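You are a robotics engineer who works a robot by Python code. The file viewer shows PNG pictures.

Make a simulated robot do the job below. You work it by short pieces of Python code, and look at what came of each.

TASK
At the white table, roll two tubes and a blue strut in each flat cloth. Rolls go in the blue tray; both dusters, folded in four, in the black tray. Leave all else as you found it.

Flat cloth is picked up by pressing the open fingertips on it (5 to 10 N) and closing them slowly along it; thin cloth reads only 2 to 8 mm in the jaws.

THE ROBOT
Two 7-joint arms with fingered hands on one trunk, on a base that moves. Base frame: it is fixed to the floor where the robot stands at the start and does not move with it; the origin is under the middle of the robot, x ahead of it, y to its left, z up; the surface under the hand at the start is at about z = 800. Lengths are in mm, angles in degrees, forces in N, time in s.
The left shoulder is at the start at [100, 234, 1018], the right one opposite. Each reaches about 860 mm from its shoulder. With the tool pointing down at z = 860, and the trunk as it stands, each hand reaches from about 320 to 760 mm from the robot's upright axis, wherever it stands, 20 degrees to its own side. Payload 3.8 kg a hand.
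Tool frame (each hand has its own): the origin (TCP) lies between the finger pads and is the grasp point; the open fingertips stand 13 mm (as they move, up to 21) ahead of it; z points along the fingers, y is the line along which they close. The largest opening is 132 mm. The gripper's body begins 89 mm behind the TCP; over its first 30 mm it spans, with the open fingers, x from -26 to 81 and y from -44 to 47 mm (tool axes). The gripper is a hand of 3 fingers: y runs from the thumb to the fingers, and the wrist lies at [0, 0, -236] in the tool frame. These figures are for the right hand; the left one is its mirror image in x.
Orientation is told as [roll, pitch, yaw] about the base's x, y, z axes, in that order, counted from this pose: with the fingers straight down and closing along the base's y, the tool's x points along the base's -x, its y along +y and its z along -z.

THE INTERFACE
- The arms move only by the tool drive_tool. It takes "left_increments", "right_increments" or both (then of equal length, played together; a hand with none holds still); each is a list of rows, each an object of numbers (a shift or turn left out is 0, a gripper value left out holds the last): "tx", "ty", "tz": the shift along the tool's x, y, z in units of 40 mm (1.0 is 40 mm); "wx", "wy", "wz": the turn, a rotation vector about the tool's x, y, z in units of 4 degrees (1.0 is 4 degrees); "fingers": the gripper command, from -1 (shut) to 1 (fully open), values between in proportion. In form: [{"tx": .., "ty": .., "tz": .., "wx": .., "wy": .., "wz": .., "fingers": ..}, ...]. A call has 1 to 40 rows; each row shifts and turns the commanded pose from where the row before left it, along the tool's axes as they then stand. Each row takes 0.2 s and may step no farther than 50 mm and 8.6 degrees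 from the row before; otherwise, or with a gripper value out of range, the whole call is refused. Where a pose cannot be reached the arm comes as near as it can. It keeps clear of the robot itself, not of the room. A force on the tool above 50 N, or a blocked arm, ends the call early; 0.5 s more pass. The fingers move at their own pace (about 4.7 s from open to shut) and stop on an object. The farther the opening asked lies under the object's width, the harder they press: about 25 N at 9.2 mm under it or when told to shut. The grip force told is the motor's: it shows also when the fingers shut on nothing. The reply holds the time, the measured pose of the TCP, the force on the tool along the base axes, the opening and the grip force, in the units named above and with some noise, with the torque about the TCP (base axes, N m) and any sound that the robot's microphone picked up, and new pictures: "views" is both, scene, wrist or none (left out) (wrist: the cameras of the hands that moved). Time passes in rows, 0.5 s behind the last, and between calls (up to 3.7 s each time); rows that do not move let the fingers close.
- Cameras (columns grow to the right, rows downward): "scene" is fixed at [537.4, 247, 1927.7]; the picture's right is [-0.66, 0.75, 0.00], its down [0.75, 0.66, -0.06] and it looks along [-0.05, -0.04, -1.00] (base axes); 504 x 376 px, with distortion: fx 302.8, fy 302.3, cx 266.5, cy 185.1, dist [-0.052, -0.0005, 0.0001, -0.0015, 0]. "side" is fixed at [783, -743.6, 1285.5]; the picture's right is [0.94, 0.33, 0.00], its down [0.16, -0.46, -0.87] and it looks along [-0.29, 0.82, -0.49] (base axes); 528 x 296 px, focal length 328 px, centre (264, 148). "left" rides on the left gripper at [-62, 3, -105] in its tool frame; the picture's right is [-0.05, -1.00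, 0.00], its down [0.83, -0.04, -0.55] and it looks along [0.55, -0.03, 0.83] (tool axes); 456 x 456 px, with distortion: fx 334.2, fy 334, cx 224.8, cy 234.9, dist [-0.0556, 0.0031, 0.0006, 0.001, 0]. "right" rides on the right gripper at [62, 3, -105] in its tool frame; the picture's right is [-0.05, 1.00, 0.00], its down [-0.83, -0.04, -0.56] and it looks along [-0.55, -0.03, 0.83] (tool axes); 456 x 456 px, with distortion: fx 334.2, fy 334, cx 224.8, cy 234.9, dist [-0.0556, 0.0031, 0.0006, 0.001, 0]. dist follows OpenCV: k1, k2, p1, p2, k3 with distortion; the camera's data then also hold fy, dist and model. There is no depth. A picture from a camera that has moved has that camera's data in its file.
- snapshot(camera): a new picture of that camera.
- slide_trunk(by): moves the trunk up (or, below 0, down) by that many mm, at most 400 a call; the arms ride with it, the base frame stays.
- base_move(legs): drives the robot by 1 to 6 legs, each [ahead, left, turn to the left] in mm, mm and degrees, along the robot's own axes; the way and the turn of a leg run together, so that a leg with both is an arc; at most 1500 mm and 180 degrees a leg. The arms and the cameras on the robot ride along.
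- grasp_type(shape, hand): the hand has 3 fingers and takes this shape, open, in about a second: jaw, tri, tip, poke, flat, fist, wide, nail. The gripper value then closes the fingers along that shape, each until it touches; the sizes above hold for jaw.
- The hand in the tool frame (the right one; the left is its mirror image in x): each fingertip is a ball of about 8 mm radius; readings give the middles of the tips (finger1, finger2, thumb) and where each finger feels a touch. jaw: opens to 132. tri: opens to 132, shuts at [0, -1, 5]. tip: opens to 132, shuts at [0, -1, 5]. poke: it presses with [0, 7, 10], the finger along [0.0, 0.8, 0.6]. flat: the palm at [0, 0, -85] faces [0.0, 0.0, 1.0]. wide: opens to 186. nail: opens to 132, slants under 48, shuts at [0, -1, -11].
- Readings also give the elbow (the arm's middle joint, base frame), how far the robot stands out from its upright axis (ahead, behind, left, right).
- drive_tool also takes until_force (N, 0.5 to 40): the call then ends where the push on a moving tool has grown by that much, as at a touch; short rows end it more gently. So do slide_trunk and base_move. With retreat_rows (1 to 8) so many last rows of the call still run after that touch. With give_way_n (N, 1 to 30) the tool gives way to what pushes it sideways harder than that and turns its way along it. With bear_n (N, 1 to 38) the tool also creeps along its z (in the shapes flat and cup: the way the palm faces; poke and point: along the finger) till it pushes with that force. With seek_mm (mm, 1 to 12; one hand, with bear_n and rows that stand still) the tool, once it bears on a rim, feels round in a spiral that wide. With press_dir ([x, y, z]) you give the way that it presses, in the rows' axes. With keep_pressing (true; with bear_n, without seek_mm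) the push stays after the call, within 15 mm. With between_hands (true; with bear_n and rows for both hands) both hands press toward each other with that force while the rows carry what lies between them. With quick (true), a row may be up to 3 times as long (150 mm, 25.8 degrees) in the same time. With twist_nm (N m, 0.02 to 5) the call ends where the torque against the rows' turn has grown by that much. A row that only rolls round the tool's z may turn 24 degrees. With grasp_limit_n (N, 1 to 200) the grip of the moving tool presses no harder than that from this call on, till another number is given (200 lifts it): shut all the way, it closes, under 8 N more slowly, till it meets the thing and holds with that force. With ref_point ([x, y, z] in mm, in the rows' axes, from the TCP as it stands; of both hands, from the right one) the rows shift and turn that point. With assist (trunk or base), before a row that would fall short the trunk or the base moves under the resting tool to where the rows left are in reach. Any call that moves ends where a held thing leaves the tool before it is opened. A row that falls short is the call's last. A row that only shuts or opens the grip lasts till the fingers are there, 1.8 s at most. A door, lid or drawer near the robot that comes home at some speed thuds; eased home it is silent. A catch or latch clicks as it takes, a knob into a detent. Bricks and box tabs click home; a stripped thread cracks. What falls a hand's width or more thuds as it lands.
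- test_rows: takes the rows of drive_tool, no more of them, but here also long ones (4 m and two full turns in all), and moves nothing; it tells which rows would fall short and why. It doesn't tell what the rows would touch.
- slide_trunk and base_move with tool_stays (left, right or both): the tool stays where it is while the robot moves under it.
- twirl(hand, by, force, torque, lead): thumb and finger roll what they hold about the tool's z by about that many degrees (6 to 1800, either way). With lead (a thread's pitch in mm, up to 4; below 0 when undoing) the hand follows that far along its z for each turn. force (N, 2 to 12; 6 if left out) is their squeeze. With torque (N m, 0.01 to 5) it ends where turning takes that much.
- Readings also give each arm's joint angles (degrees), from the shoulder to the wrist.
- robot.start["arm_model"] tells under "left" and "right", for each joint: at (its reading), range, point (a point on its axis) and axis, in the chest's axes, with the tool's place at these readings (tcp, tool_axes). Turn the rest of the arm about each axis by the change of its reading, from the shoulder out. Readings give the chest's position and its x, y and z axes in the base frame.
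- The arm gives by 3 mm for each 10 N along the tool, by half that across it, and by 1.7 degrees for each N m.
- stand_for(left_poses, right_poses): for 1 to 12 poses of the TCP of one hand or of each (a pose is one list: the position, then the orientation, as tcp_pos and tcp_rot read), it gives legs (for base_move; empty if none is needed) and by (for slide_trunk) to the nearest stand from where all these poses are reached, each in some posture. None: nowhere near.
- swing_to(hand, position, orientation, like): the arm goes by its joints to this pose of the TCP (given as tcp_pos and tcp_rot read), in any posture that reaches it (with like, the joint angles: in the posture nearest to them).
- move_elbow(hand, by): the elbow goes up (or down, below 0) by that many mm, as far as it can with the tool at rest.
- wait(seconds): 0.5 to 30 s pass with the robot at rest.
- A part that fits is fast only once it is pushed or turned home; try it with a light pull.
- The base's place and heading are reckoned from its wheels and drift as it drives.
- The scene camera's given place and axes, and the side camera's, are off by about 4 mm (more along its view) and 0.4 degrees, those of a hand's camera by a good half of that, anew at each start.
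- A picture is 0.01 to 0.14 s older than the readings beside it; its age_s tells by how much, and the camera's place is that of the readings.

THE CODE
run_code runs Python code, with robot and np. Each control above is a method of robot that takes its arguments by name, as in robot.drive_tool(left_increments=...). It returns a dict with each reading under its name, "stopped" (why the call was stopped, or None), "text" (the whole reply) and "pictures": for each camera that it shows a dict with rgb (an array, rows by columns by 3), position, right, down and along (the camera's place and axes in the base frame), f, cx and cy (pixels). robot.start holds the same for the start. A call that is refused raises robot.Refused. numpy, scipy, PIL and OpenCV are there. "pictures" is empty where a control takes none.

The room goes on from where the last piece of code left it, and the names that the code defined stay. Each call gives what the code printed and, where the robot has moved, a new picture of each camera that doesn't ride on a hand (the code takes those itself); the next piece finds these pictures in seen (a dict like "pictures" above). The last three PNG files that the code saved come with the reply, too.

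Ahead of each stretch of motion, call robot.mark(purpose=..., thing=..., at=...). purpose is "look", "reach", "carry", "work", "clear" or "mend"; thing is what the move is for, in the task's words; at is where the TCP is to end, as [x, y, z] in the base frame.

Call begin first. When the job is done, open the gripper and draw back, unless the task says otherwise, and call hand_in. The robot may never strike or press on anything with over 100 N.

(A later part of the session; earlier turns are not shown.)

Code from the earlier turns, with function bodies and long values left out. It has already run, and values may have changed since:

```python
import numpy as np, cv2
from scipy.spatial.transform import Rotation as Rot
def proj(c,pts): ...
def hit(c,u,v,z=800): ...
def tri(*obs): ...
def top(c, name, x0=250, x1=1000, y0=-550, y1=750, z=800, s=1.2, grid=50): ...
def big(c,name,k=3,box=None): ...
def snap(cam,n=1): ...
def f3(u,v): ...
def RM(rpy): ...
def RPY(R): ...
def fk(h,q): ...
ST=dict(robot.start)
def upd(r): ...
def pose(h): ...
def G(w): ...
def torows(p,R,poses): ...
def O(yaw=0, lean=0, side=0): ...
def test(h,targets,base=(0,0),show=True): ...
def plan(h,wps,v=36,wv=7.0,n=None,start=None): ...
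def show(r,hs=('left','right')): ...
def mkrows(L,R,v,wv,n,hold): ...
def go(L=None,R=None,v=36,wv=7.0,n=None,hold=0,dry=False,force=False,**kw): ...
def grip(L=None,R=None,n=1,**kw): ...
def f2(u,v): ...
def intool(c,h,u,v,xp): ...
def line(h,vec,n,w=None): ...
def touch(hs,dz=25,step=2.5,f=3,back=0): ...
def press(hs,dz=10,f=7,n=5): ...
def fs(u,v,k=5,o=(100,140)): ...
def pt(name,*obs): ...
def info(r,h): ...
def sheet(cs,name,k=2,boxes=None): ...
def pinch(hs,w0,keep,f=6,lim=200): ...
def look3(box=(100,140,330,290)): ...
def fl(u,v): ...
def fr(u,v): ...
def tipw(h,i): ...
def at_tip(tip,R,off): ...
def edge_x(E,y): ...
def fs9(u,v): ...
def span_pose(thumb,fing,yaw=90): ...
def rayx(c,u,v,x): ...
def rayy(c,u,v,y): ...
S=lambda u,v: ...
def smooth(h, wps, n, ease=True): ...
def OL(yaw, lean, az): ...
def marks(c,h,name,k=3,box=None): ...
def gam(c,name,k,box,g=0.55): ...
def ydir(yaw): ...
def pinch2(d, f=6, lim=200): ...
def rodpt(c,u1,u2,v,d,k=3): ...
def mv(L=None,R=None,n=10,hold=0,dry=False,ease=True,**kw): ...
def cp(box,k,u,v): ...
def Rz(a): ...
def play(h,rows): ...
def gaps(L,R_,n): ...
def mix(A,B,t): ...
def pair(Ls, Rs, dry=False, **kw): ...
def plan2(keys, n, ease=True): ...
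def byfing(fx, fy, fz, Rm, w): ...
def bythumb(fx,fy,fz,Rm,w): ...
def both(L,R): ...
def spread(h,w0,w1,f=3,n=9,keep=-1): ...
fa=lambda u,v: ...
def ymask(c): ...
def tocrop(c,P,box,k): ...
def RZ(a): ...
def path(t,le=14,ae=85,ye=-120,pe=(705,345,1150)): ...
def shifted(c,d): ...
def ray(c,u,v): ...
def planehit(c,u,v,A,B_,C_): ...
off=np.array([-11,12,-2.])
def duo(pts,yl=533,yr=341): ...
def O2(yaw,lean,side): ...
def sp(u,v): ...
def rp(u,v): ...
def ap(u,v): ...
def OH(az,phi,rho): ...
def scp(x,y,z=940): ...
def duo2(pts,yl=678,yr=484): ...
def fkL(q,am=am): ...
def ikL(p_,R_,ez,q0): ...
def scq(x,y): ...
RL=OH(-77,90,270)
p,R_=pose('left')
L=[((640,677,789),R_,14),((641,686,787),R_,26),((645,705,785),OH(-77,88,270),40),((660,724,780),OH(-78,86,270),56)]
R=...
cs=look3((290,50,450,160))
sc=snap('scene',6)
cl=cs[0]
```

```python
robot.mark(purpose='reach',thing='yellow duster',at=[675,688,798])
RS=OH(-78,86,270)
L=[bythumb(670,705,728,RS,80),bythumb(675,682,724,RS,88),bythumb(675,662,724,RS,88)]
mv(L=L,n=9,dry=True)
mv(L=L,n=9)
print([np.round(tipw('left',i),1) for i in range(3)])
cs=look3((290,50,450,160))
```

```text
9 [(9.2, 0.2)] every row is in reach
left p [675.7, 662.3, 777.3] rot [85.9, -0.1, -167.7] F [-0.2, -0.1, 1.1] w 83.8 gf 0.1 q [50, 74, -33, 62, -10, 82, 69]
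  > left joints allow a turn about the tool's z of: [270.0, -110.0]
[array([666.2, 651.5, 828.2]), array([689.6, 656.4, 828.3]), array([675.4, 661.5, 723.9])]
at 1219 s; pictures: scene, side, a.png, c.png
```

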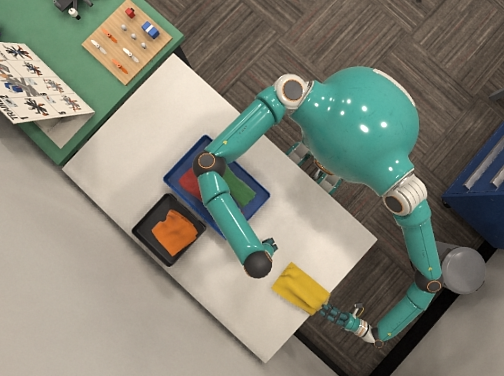

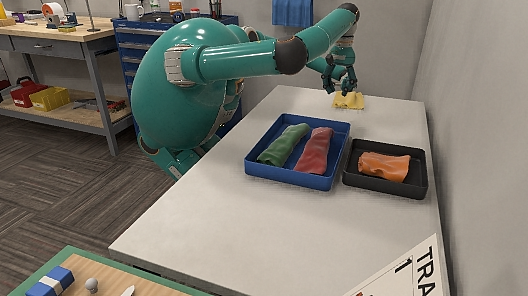

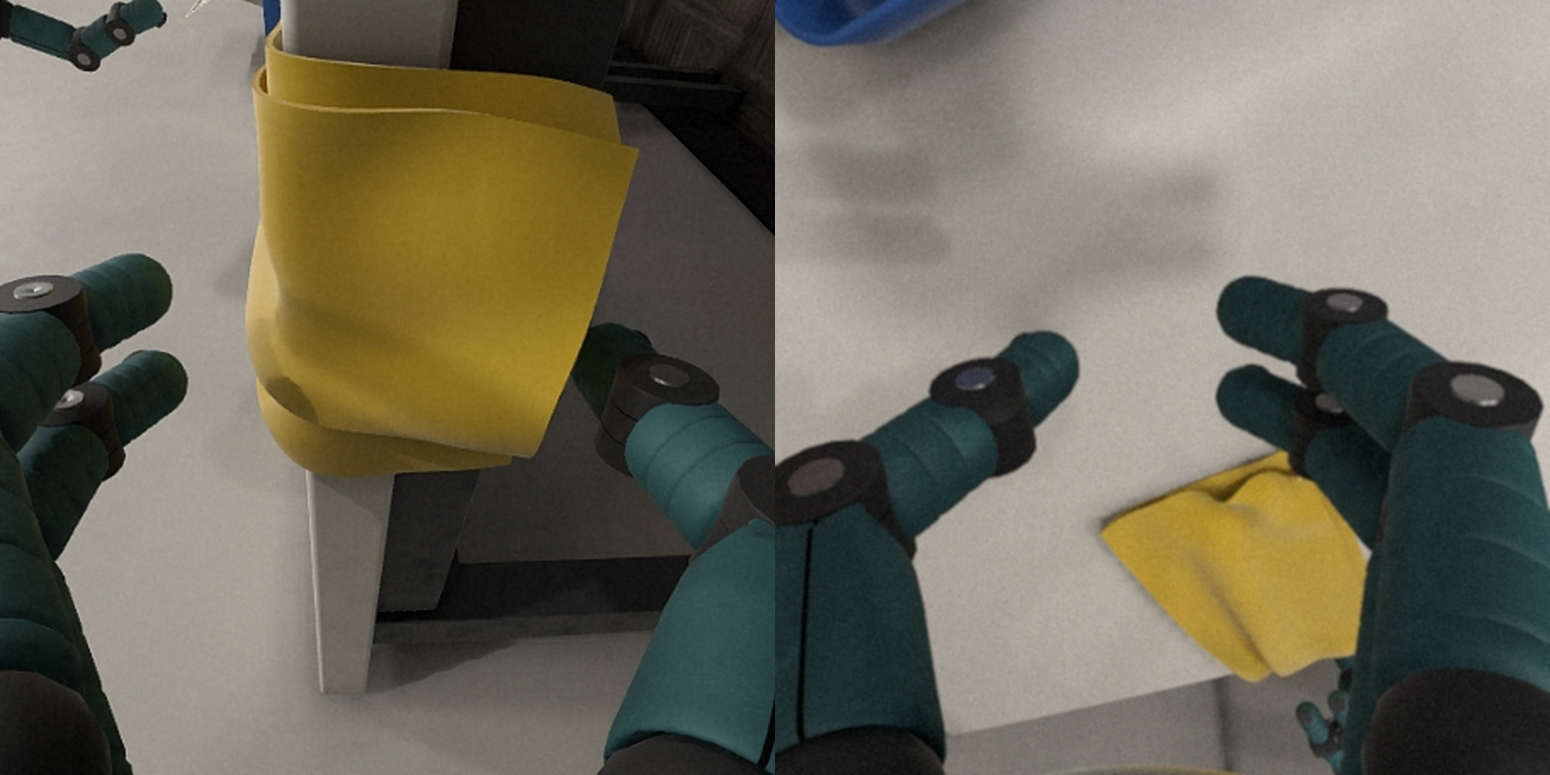

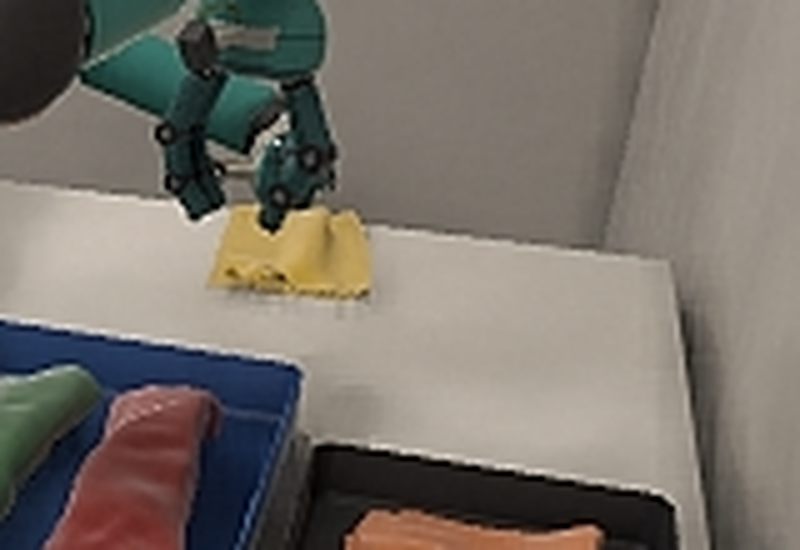

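```python
c2=cs[0]
for n_,a,b in [('low corner',(523,82),(612,96)),('top corner',(531,113),(639,150)),('pleat',(478,331),(533,458)),('fold',(472,360),(510,464))]:
    pt(n_,(cl,a[0]/1.7,a[1]/1.7),(c2,b[0]/1.7,b[1]/1.7))
```

```text
low corner [623.  646.9 739. ] [0.1 0.1]
top corner [624.6 666.7 741.2] [0.1 0.1]
pleat [683.4 680.3 746.3] [0.2 0.2]
fold [715.1 657.6 738.9] [0.2 0.2]
at 1219 s; pictures: none, as the robot has not moved
```

```python
r=mv(L=[bythumb(675,651,724,RS,86),bythumb(675,643,725,RS,86)],n=5,until_force=4)
print(r['stopped'],[np.round(tipw('left',i),1) for i in range(3)])
if not r['stopped']:
    L=[bythumb(675,643,736,RS,80),bythumb(675,655,743,RS,72),bythumb(675,670,752,RS,64),bythumb(675,683,765,RS,56),bythumb(675,691,779,RS,48),bythumb(675,693,789,RS,42)]
    mv(L=L,n=12)
    print([np.round(tipw('left',i),1) for i in range(3)])
cs=look3((290,50,450,160)); sc=snap('scene',6); top(shifted(sc,off),'b.png',520,820,420,760,800,3.2,50)
```

```text
left p [674.7, 643.1, 777.0] rot [85.9, -0.1, -168.3] F [-0.3, 0.0, 1.2] w 85.9 gf 0.0 q [50, 74, -33, 66, -10, 79, 70]
  > left joints allow a turn about the tool's z of: [270.0, -110.0]
None [array([665.1, 632.4, 827.9]), array([688.5, 637.1, 828. ]), array([674.8, 642.7, 724.6])]
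left p [674.2, 694.8, 818.9] rot [85.9, -0.1, -167.7] F [-0.4, -0.2, 0.6] w 42.6 gf 0.0 q [51, 79, -32, 60, -8, 87, 73]
  > left joints allow a turn about the tool's z of: [270.0, -110.0]
[array([664.2, 685.4, 847.9]), array([687.5, 691. , 847.9]), array([674. , 692.9, 788.7])]
at 1223 s; pictures: scene, side, a.png, c.png, b.png
```

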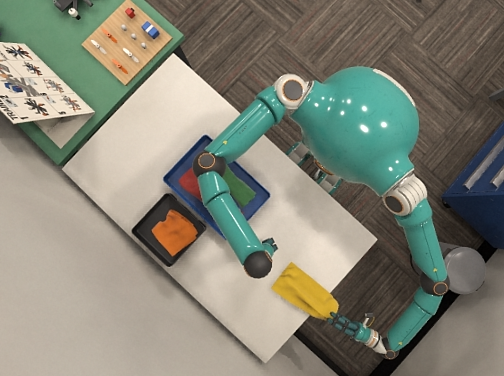

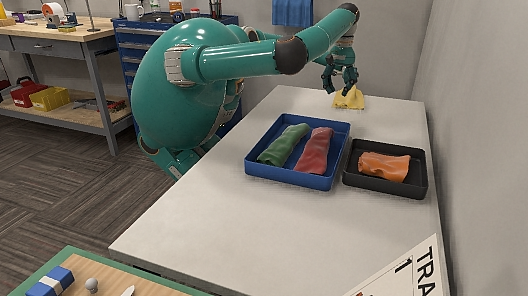

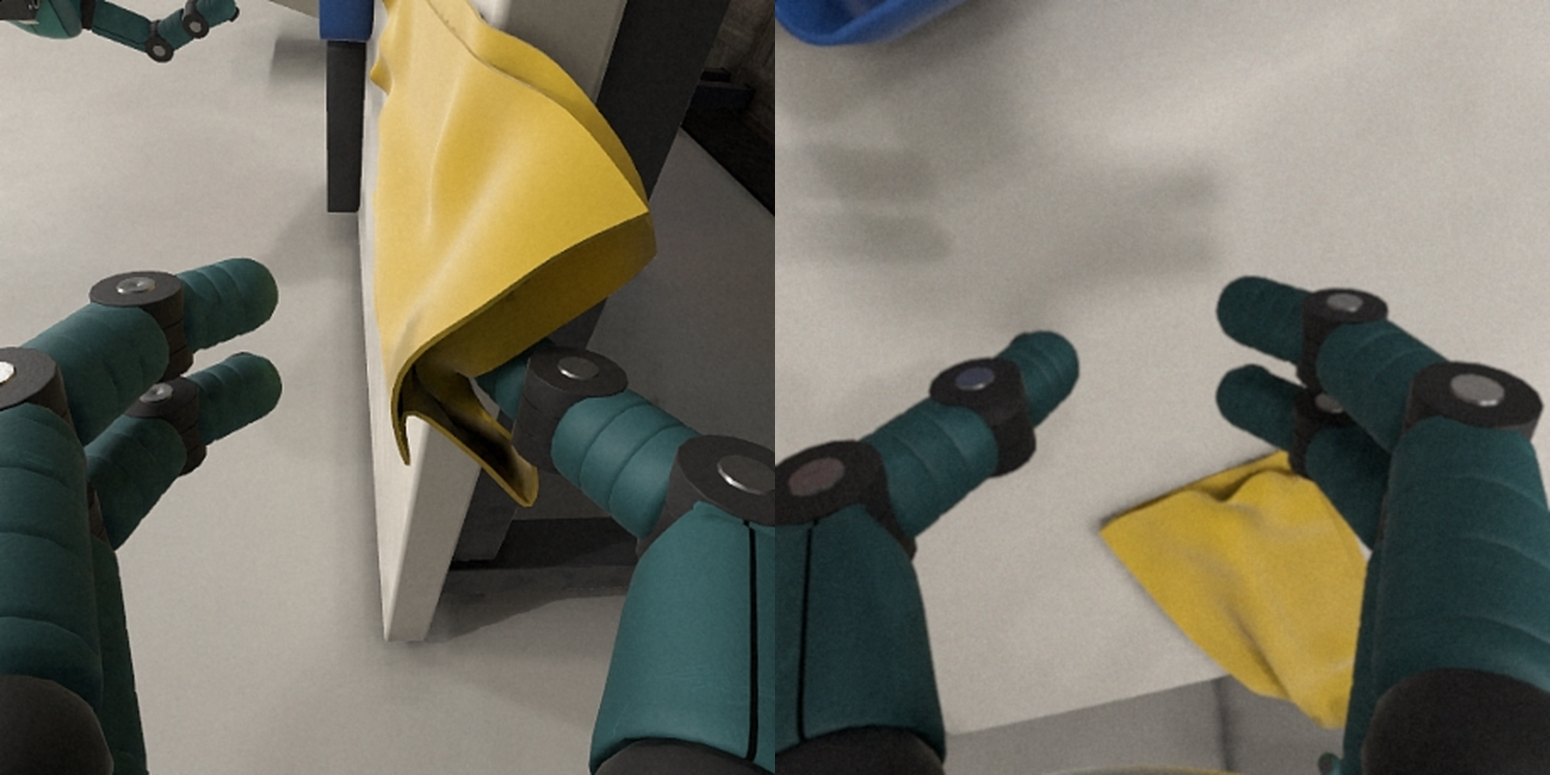

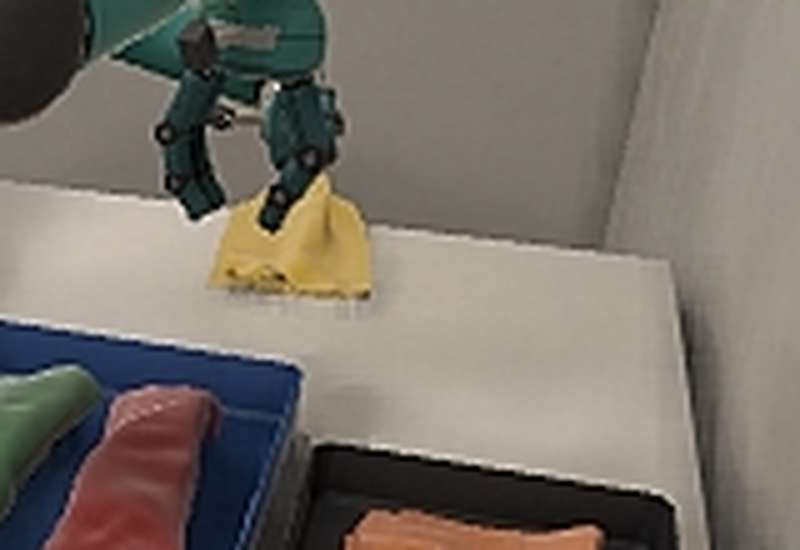

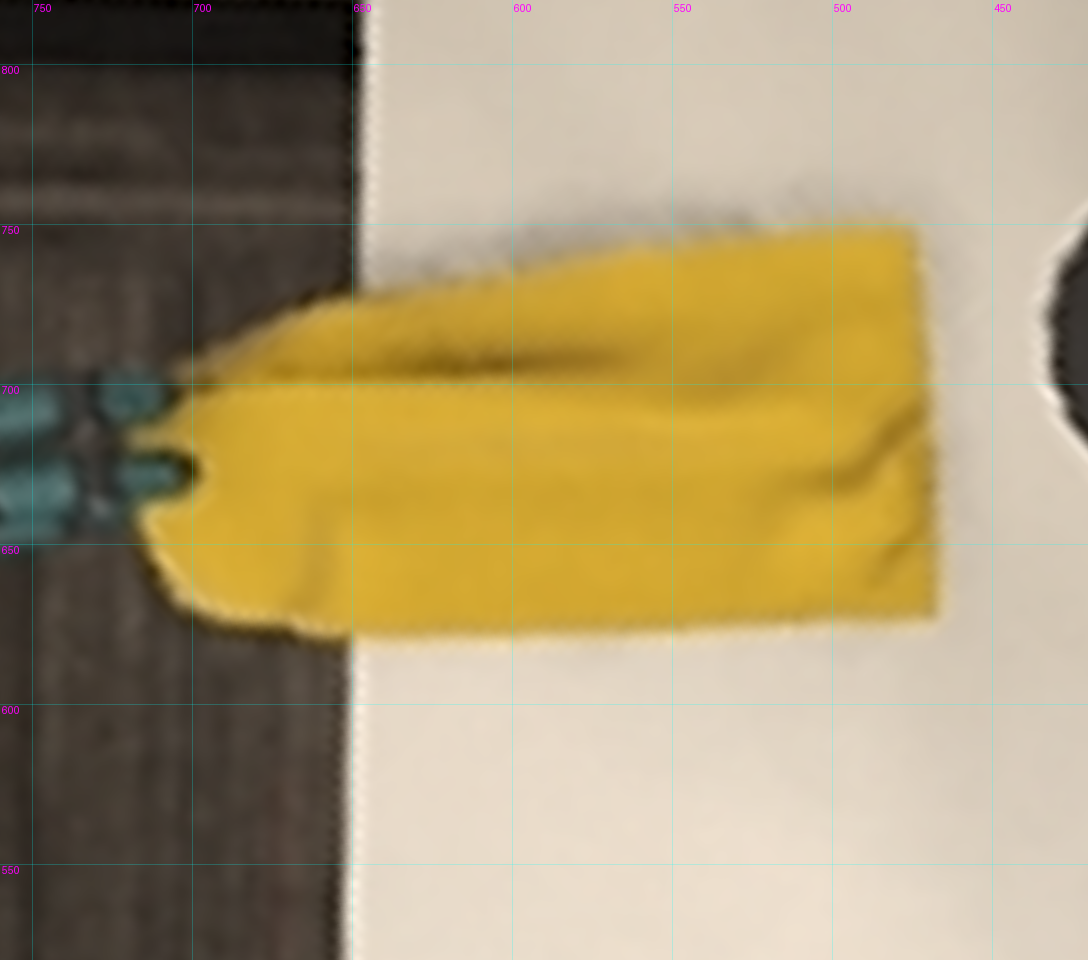

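```python
cl=cs[0]
for (u,v) in [(648,212),(540,265),(420,355),(395,395),(405,462),(410,415),(470,455),(530,503),(535,470),(470,378),(540,340),(655,255)]:
    d=ray(cl,u/1.7,v/1.7); p=np.array(cl['position'])
    print((u,v),[np.round(p+d*(yy-p[1])/d[1],0).tolist() for yy in (712,705,698)])
gam(cl,'a.png',4,(190,110,410,320),0.6)
```

```text
(648, 212) [[627.0, 712.0, 785.0], [631.0, 705.0, 781.0], [634.0, 698.0, 777.0]]
(540, 265) [[637.0, 712.0, 799.0], [641.0, 705.0, 796.0], [645.0, 698.0, 793.0]]
(420, 355) [[655.0, 712.0, 815.0], [661.0, 705.0, 813.0], [667.0, 698.0, 812.0]]
(395, 395) [[664.0, 712.0, 818.0], [672.0, 705.0, 817.0], [679.0, 698.0, 816.0]]
(405, 462) [[684.0, 712.0, 814.0], [693.0, 705.0, 813.0], [702.0, 698.0, 811.0]]
(410, 415) [[670.0, 712.0, 815.0], [677.0, 705.0, 813.0], [685.0, 698.0, 812.0]]
(470, 455) [[682.0, 712.0, 801.0], [691.0, 705.0, 798.0], [700.0, 698.0, 796.0]]
(530, 503) [[700.0, 712.0, 784.0], [710.0, 705.0, 779.0], [721.0, 698.0, 775.0]]
(535, 470) [[687.0, 712.0, 786.0], [697.0, 705.0, 782.0], [706.0, 698.0, 777.0]]
(470, 378) [[660.0, 712.0, 805.0], [667.0, 705.0, 803.0], [673.0, 698.0, 800.0]]
(540, 340) [[651.0, 712.0, 795.0], [657.0, 705.0, 791.0], [663.0, 698.0, 788.0]]
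(655, 255) [[634.0, 712.0, 781.0], [638.0, 705.0, 777.0], [642.0, 698.0, 772.0]]
at 1223 s; pictures: a.png
```

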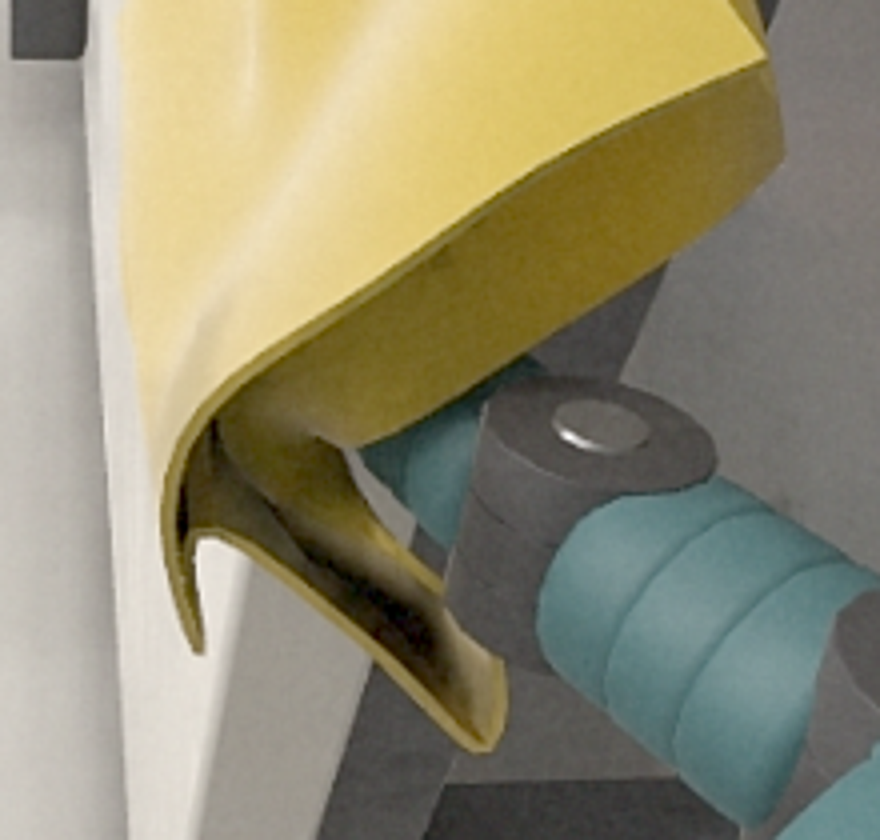

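```python
mv(L=[bythumb(675,686,789,RS,38),bythumb(675,679,789,RS,34)],n=5)
print([np.round(tipw('left',i),1) for i in range(3)])
cs=look3((290,50,450,160)); sc=snap('scene',6); top(shifted(sc,off),'b.png',520,820,420,760,800,3.2,50)
```

```text
left p [674.7, 680.9, 815.7] rot [86.2, 0.1, -168.0] F [-0.5, 0.3, 1.0] w 34.6 gf 0.0 q [51, 78, -31, 62, -8, 85, 72]
  > left joints allow a turn about the tool's z of: [270.0, -110.0]
[array([664.6, 672.2, 840.3]), array([687.6, 676.9, 840.2]), array([675.4, 679.1, 789.2])]
at 1225 s; pictures: scene, side, a.png, c.png, b.png
```

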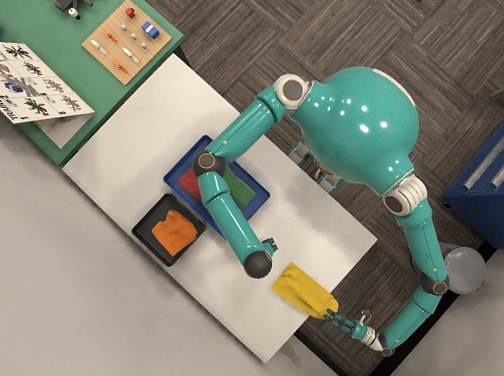

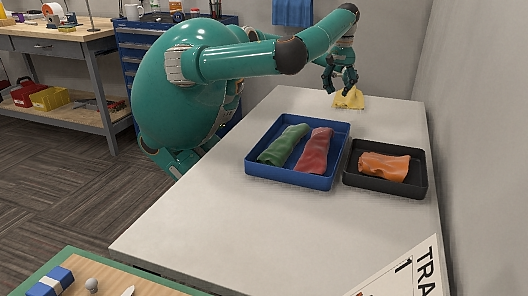

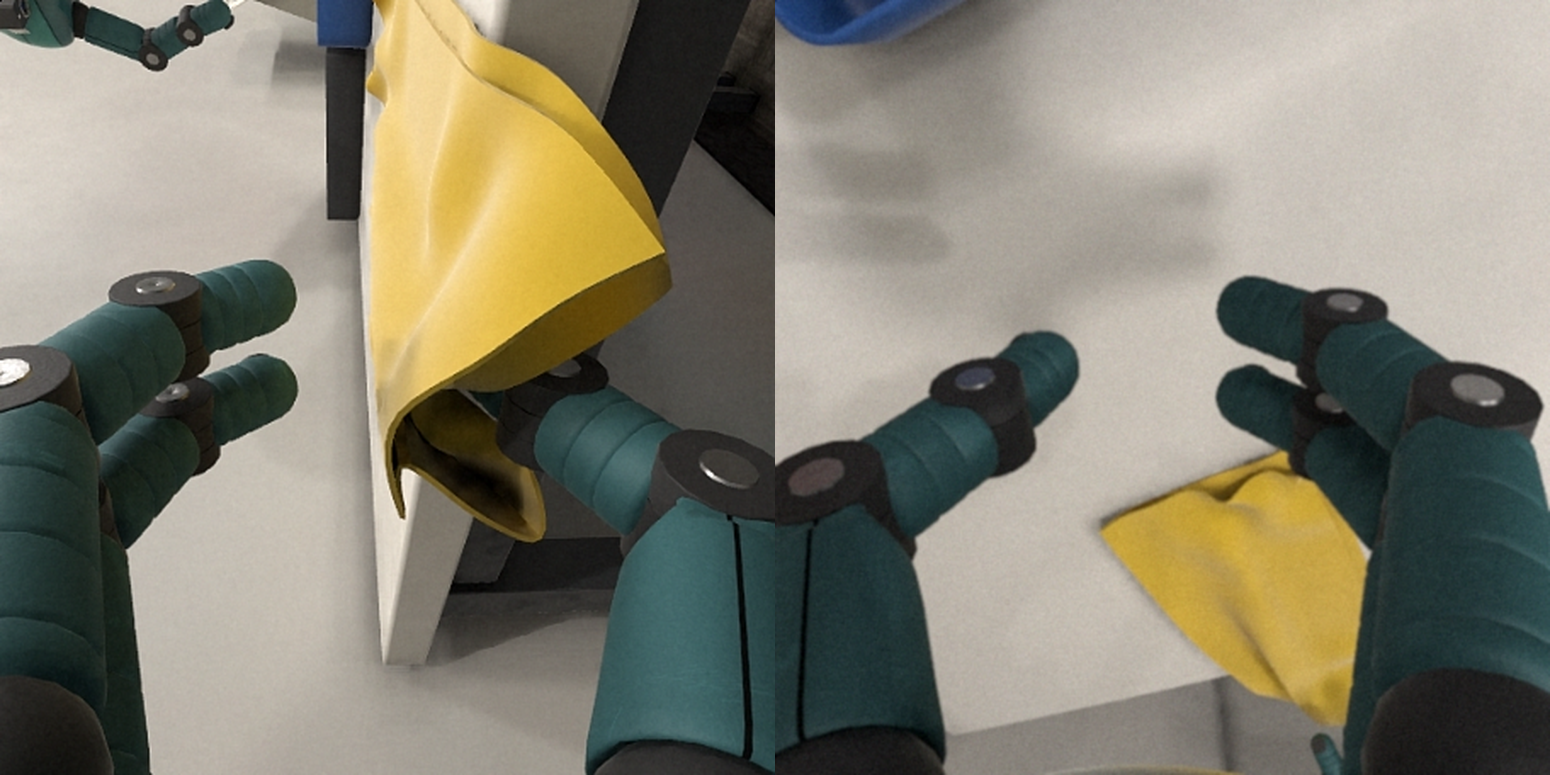

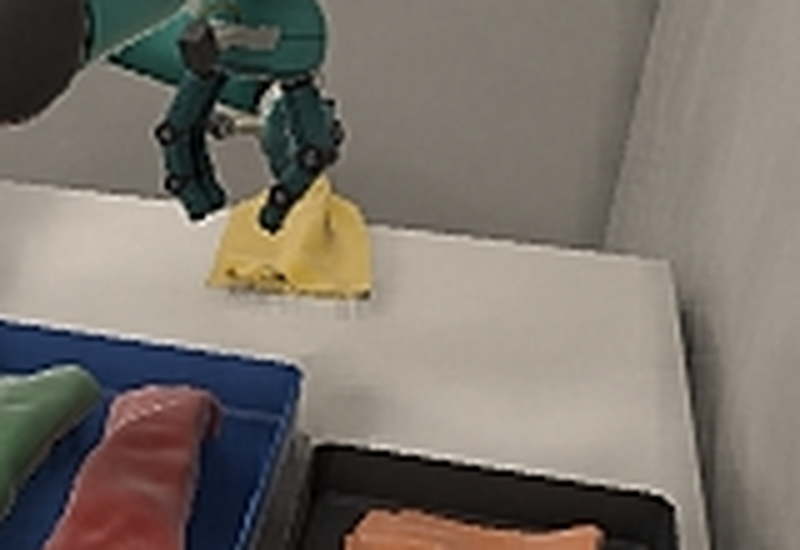

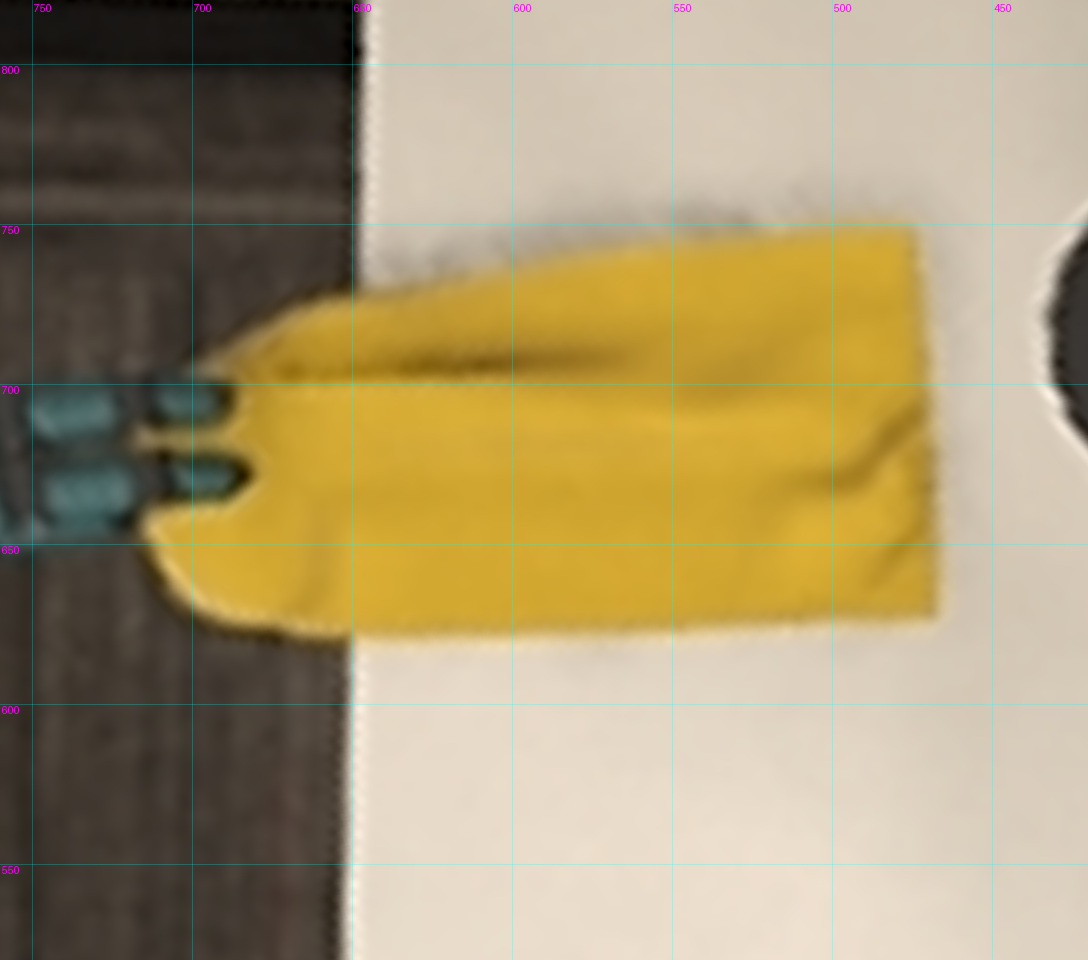

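```python
rows=[{'fingers':-1,'ty':-2.4/40}]*6+[{}]*3
r=upd(robot.drive_tool(left_increments=rows,grasp_limit_n=200)); show(r,['left']); info(r,'left')
print([np.round(tipw('left',i),1) for i in range(3)])
cs=look3((290,50,450,160)); sc=snap('scene',6); top(shifted(sc,off),'b.png',520,820,420,760,800,3.2,50)
```

```text
left p [674.9, 682.1, 801.0] rot [86.2, 0.1, -168.0] F [-0.5, -0.1, 1.0] w 0.0 gf 18.1 q [51, 76, -32, 60, -9, 86, 71]
  > left joints allow a turn about the tool's z of: [270.0, -110.0]
   tips [[-11.4, 5.4, 6.9], [11.7, 6.6, 7.2], [0.2, -9.2, 6.5]] touch None t 1227.1
[array([665.2, 672.6, 805.9]), array([687.9, 677.1, 807.1]), array([676.3, 676.4, 791.4])]
at 1227 s; pictures: scene, side, a.png, c.png, b.png
```

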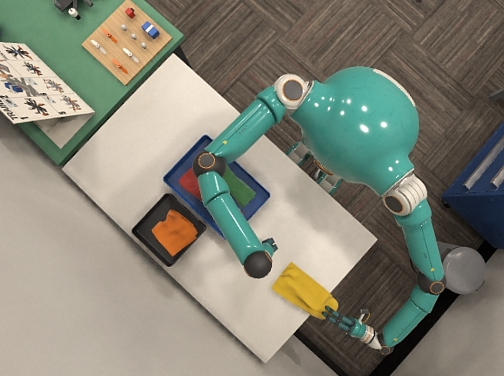

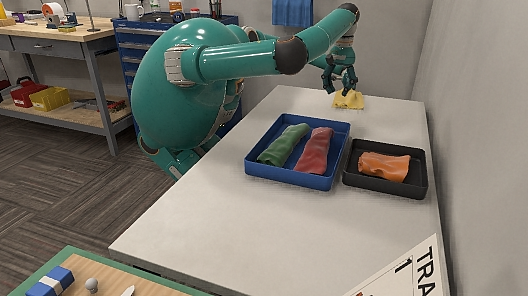

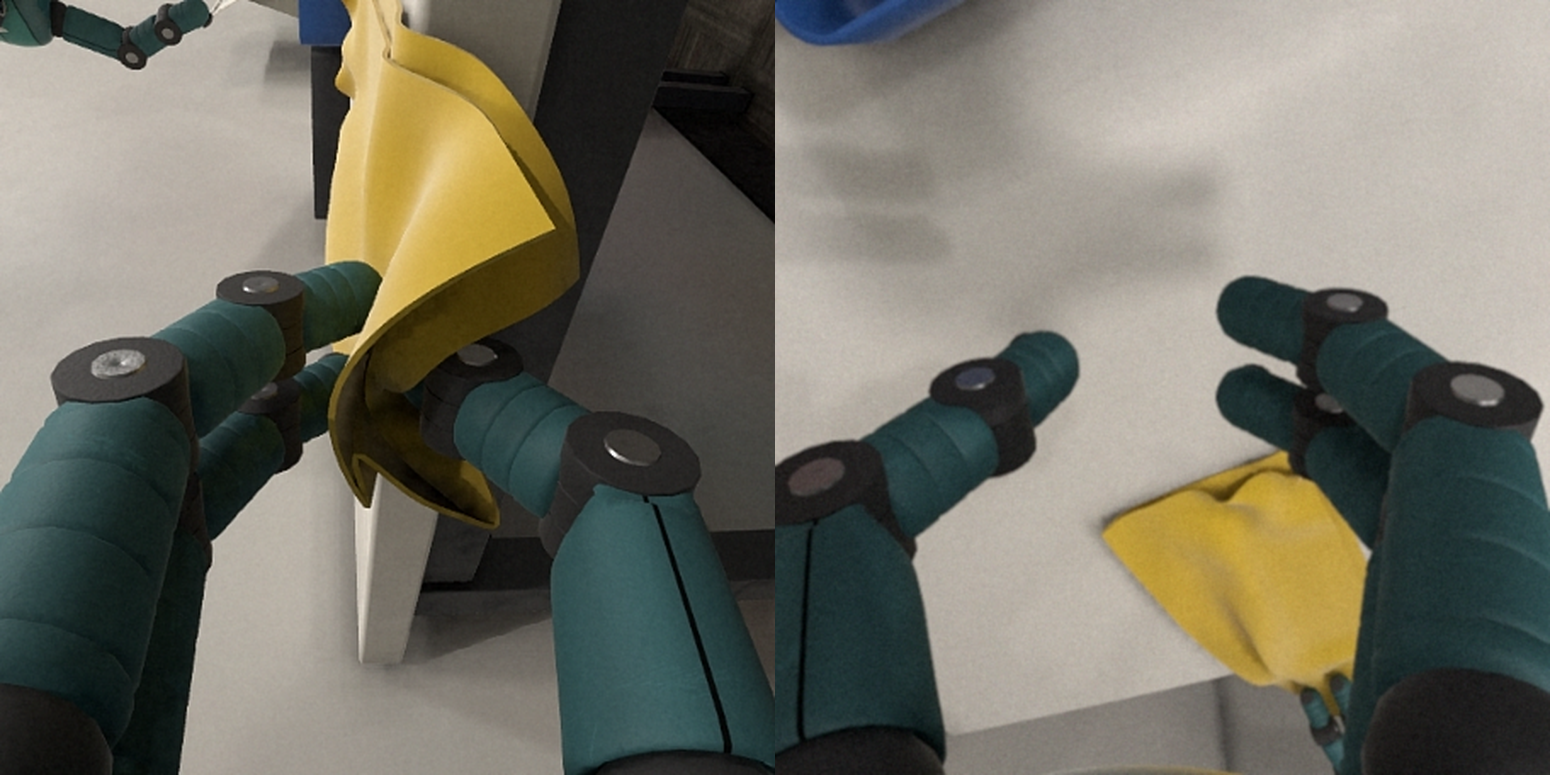

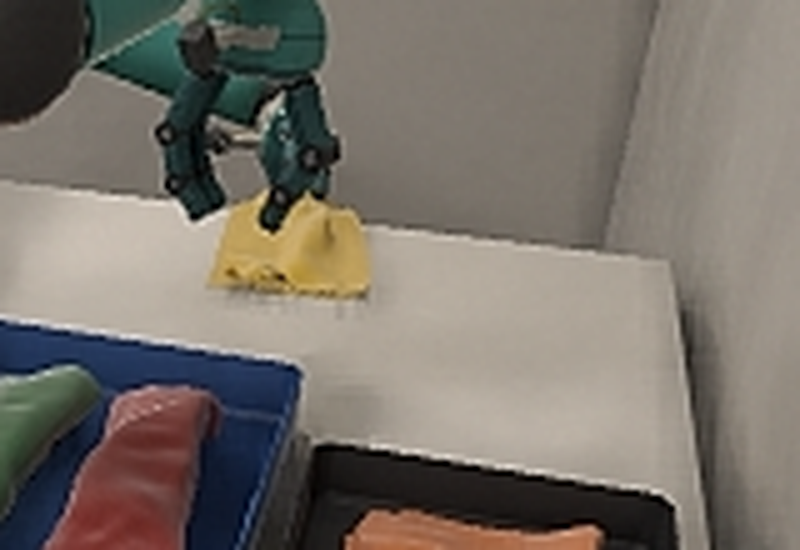

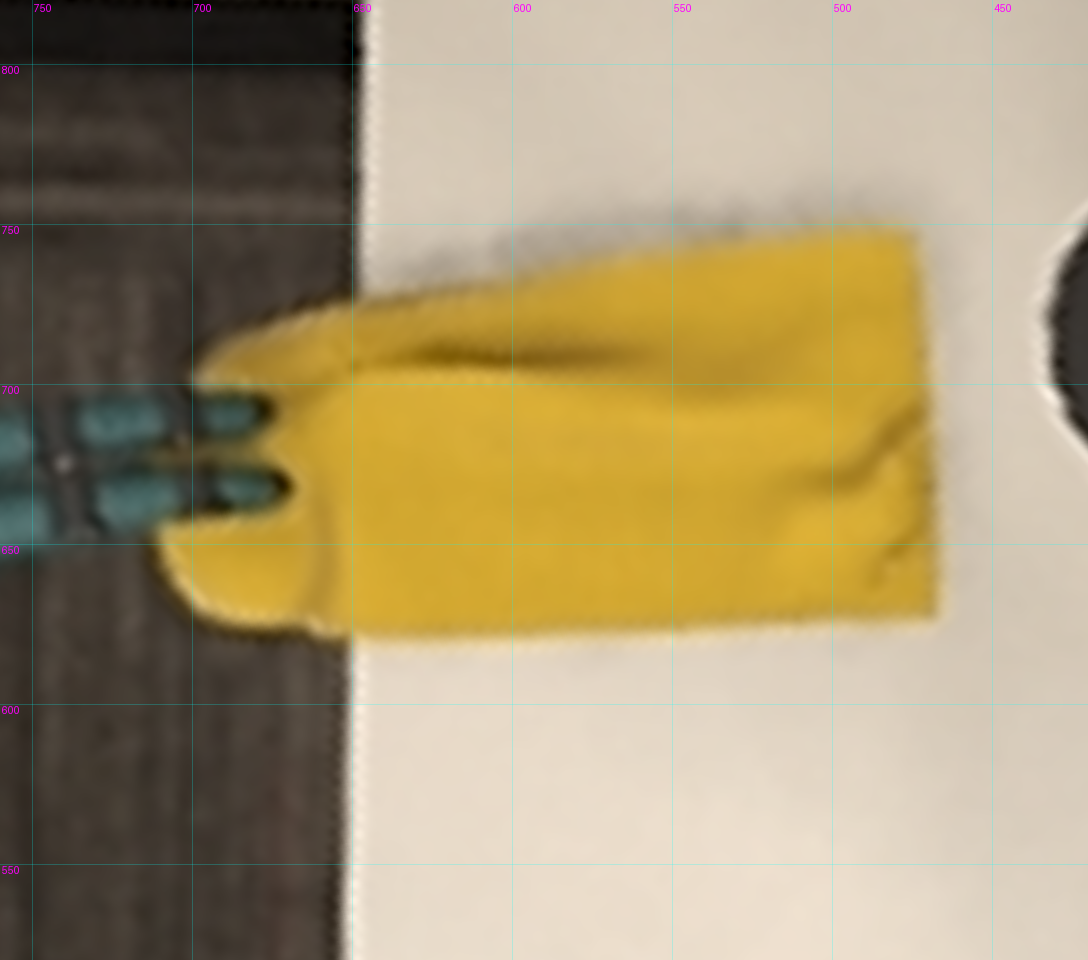

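```python
def RX(a): return Rot.from_euler('x',a,degrees=True).as_matrix()
RS=OH(-78,86,270)
pl=[((675,688,835),RX(18)@RS),((675,700,868),RX(38)@RS),((675,716,886),RX(52)@RS),((675,700,892),RX(70)@RS),((675,670,890),RX(88)@RS),((675,640,872),RX(102)@RS),((675,618,850),RX(114)@RS),((675,603,830),RX(125)@RS)]
print(test('left',pl,base=(140.4,313.2)))
mv(L=pl,n=30,dry=True)
```

```text
every row is in reach
30 [(12.4, 5.2)] every row is in reach
at 1227 s; pictures: scene, side
```

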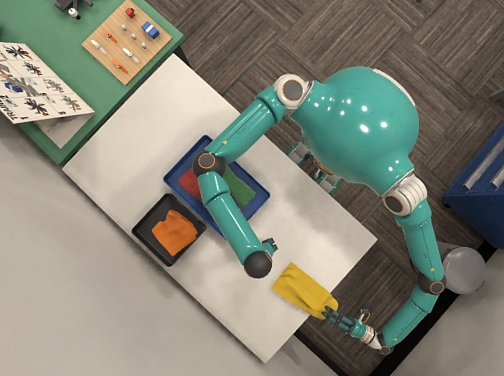

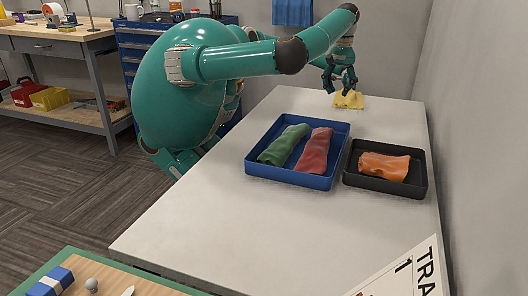

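```python
robot.mark(purpose='work',thing='yellow duster',at=[676,716,886])
mv(L=[((675,688,835),RX(18)@RS),((675.5,700,868),RX(36)@RS),((676,716,886),RX(48)@RS)],n=12)
info(ST if False else robot.wait(seconds=0.5),'left') if False else None
cs=look3((290,50,450,160)); sc=snap('scene',6); top(shifted(sc,off),'b.png',520,820,420,760,800,3.2,50)
```

```text
left p [676.1, 716.6, 886.2] rot [38.6, 9.0, -171.9] F [-0.2, 0.0, 0.5] w 0.0 gf 25.3 q [67, 102, -34, 84, -43, 75, 95]
  > left joints allow a turn about the tool's z of: [280.0, -80.0]
at 1231 s; pictures: scene, side, a.png, c.png, b.png
```

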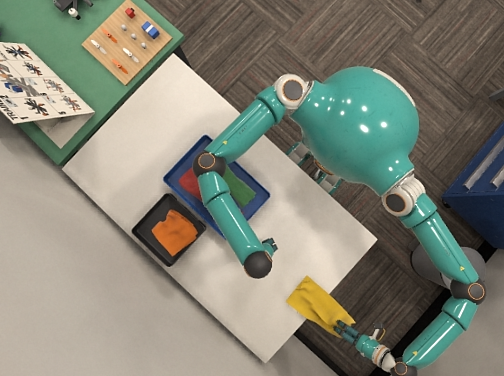

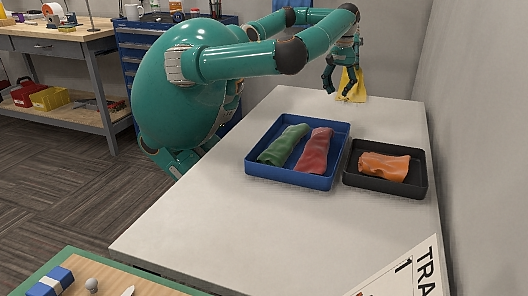

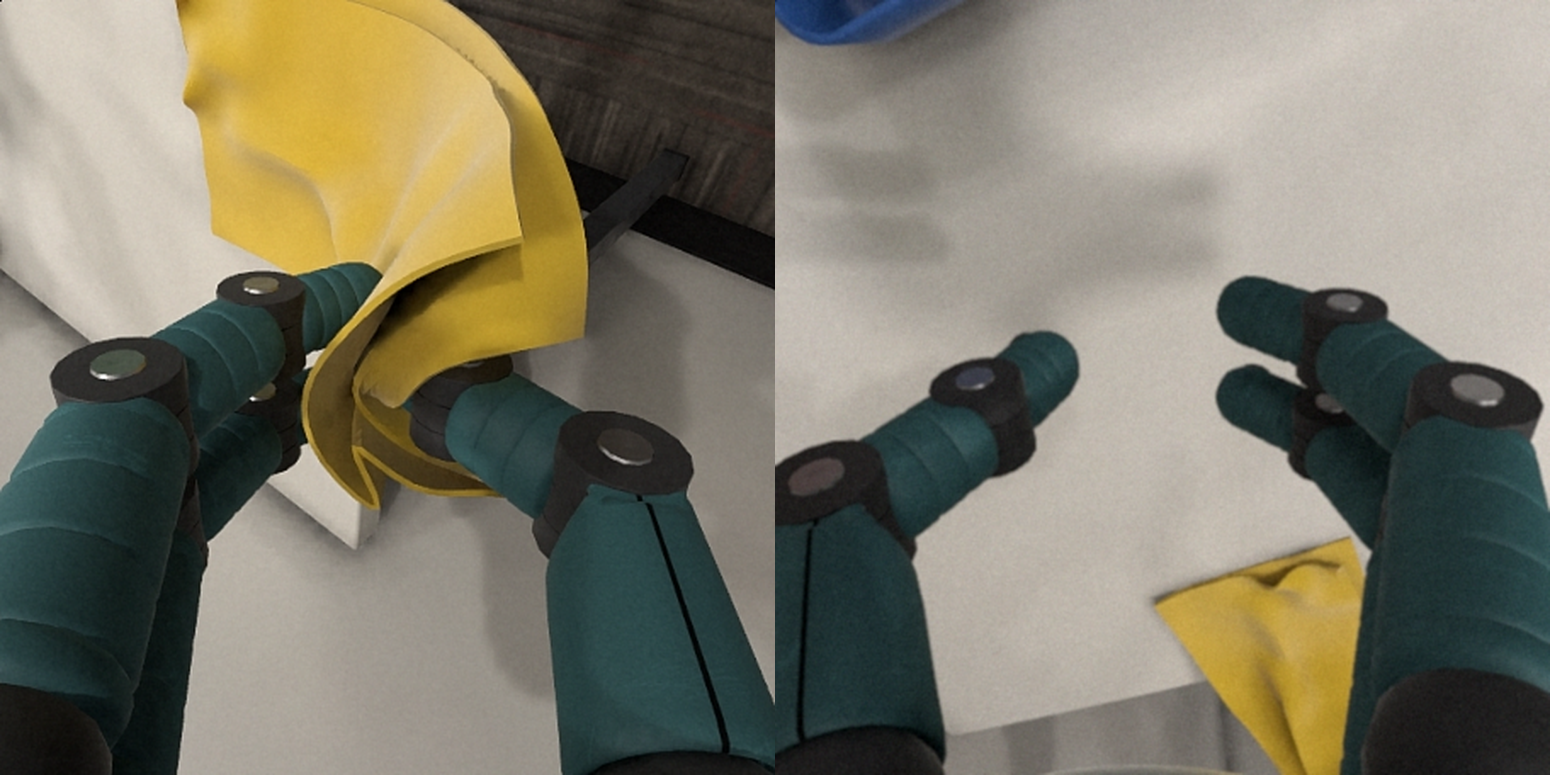

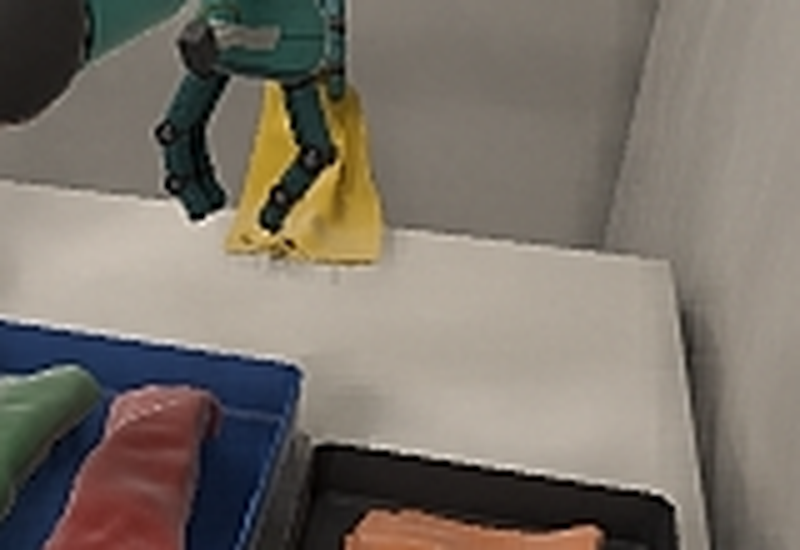

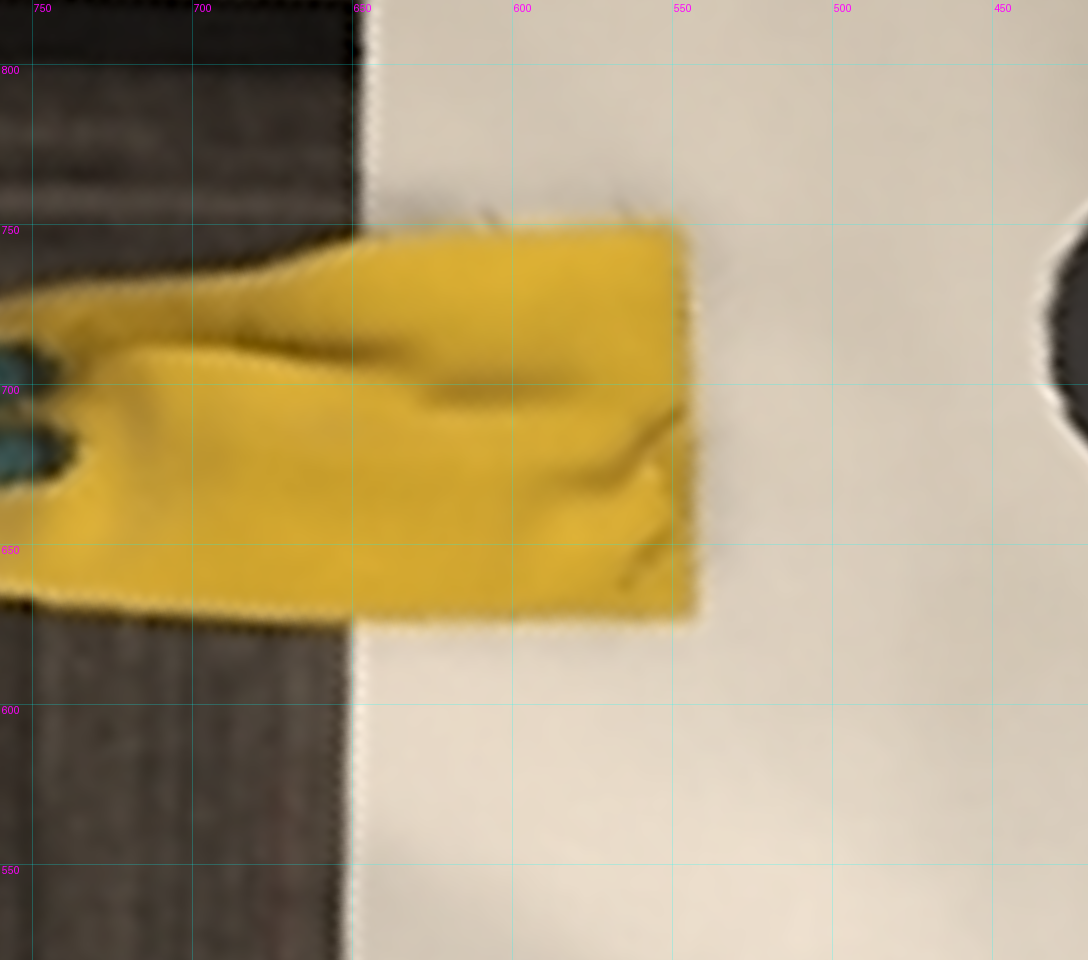

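```python
robot.mark(purpose='work',thing='yellow duster',at=[676,740,887])
mv(L=[((676,740,887),RX(50)@RS)],n=5)
sc=snap('scene',6); top(shifted(sc,off),'d.png',520,820,420,800,800,2.6,50)
robot.mark(purpose='work',thing='yellow duster',at=[676,655,880])
mv(L=[((676,712,892),RX(64)@RS),((676,682,892),RX(82)@RS),((676,655,880),RX(97)@RS)],n=12)
cs=[snap('left'),snap('right')]; sheet(cs,'a.png',1.7); sc=snap('scene',6); top(shifted(sc,off),'b.png',520,820,420,800,800,2.6,50)
```

```text
left p [675.6, 739.6, 886.4] rot [36.6, 9.1, -172.4] F [-0.5, -0.3, 0.8] w 0.0 gf 25.0 q [67, 102, -34, 80, -45, 78, 93]
  > left joints allow a turn about the tool's z of: [280.0, -80.0]
left p [676.6, 654.2, 881.2] rot [-11.1, 12.0, 178.4] F [-0.4, -0.3, 0.7] w 0.0 gf 25.6 q [94, 83, -43, 110, -99, 104, 137]
  > left joints allow a turn about the tool's z of: [310.0, -30.0]
at 1236 s; pictures: scene, side, d.png, a.png, b.png
```

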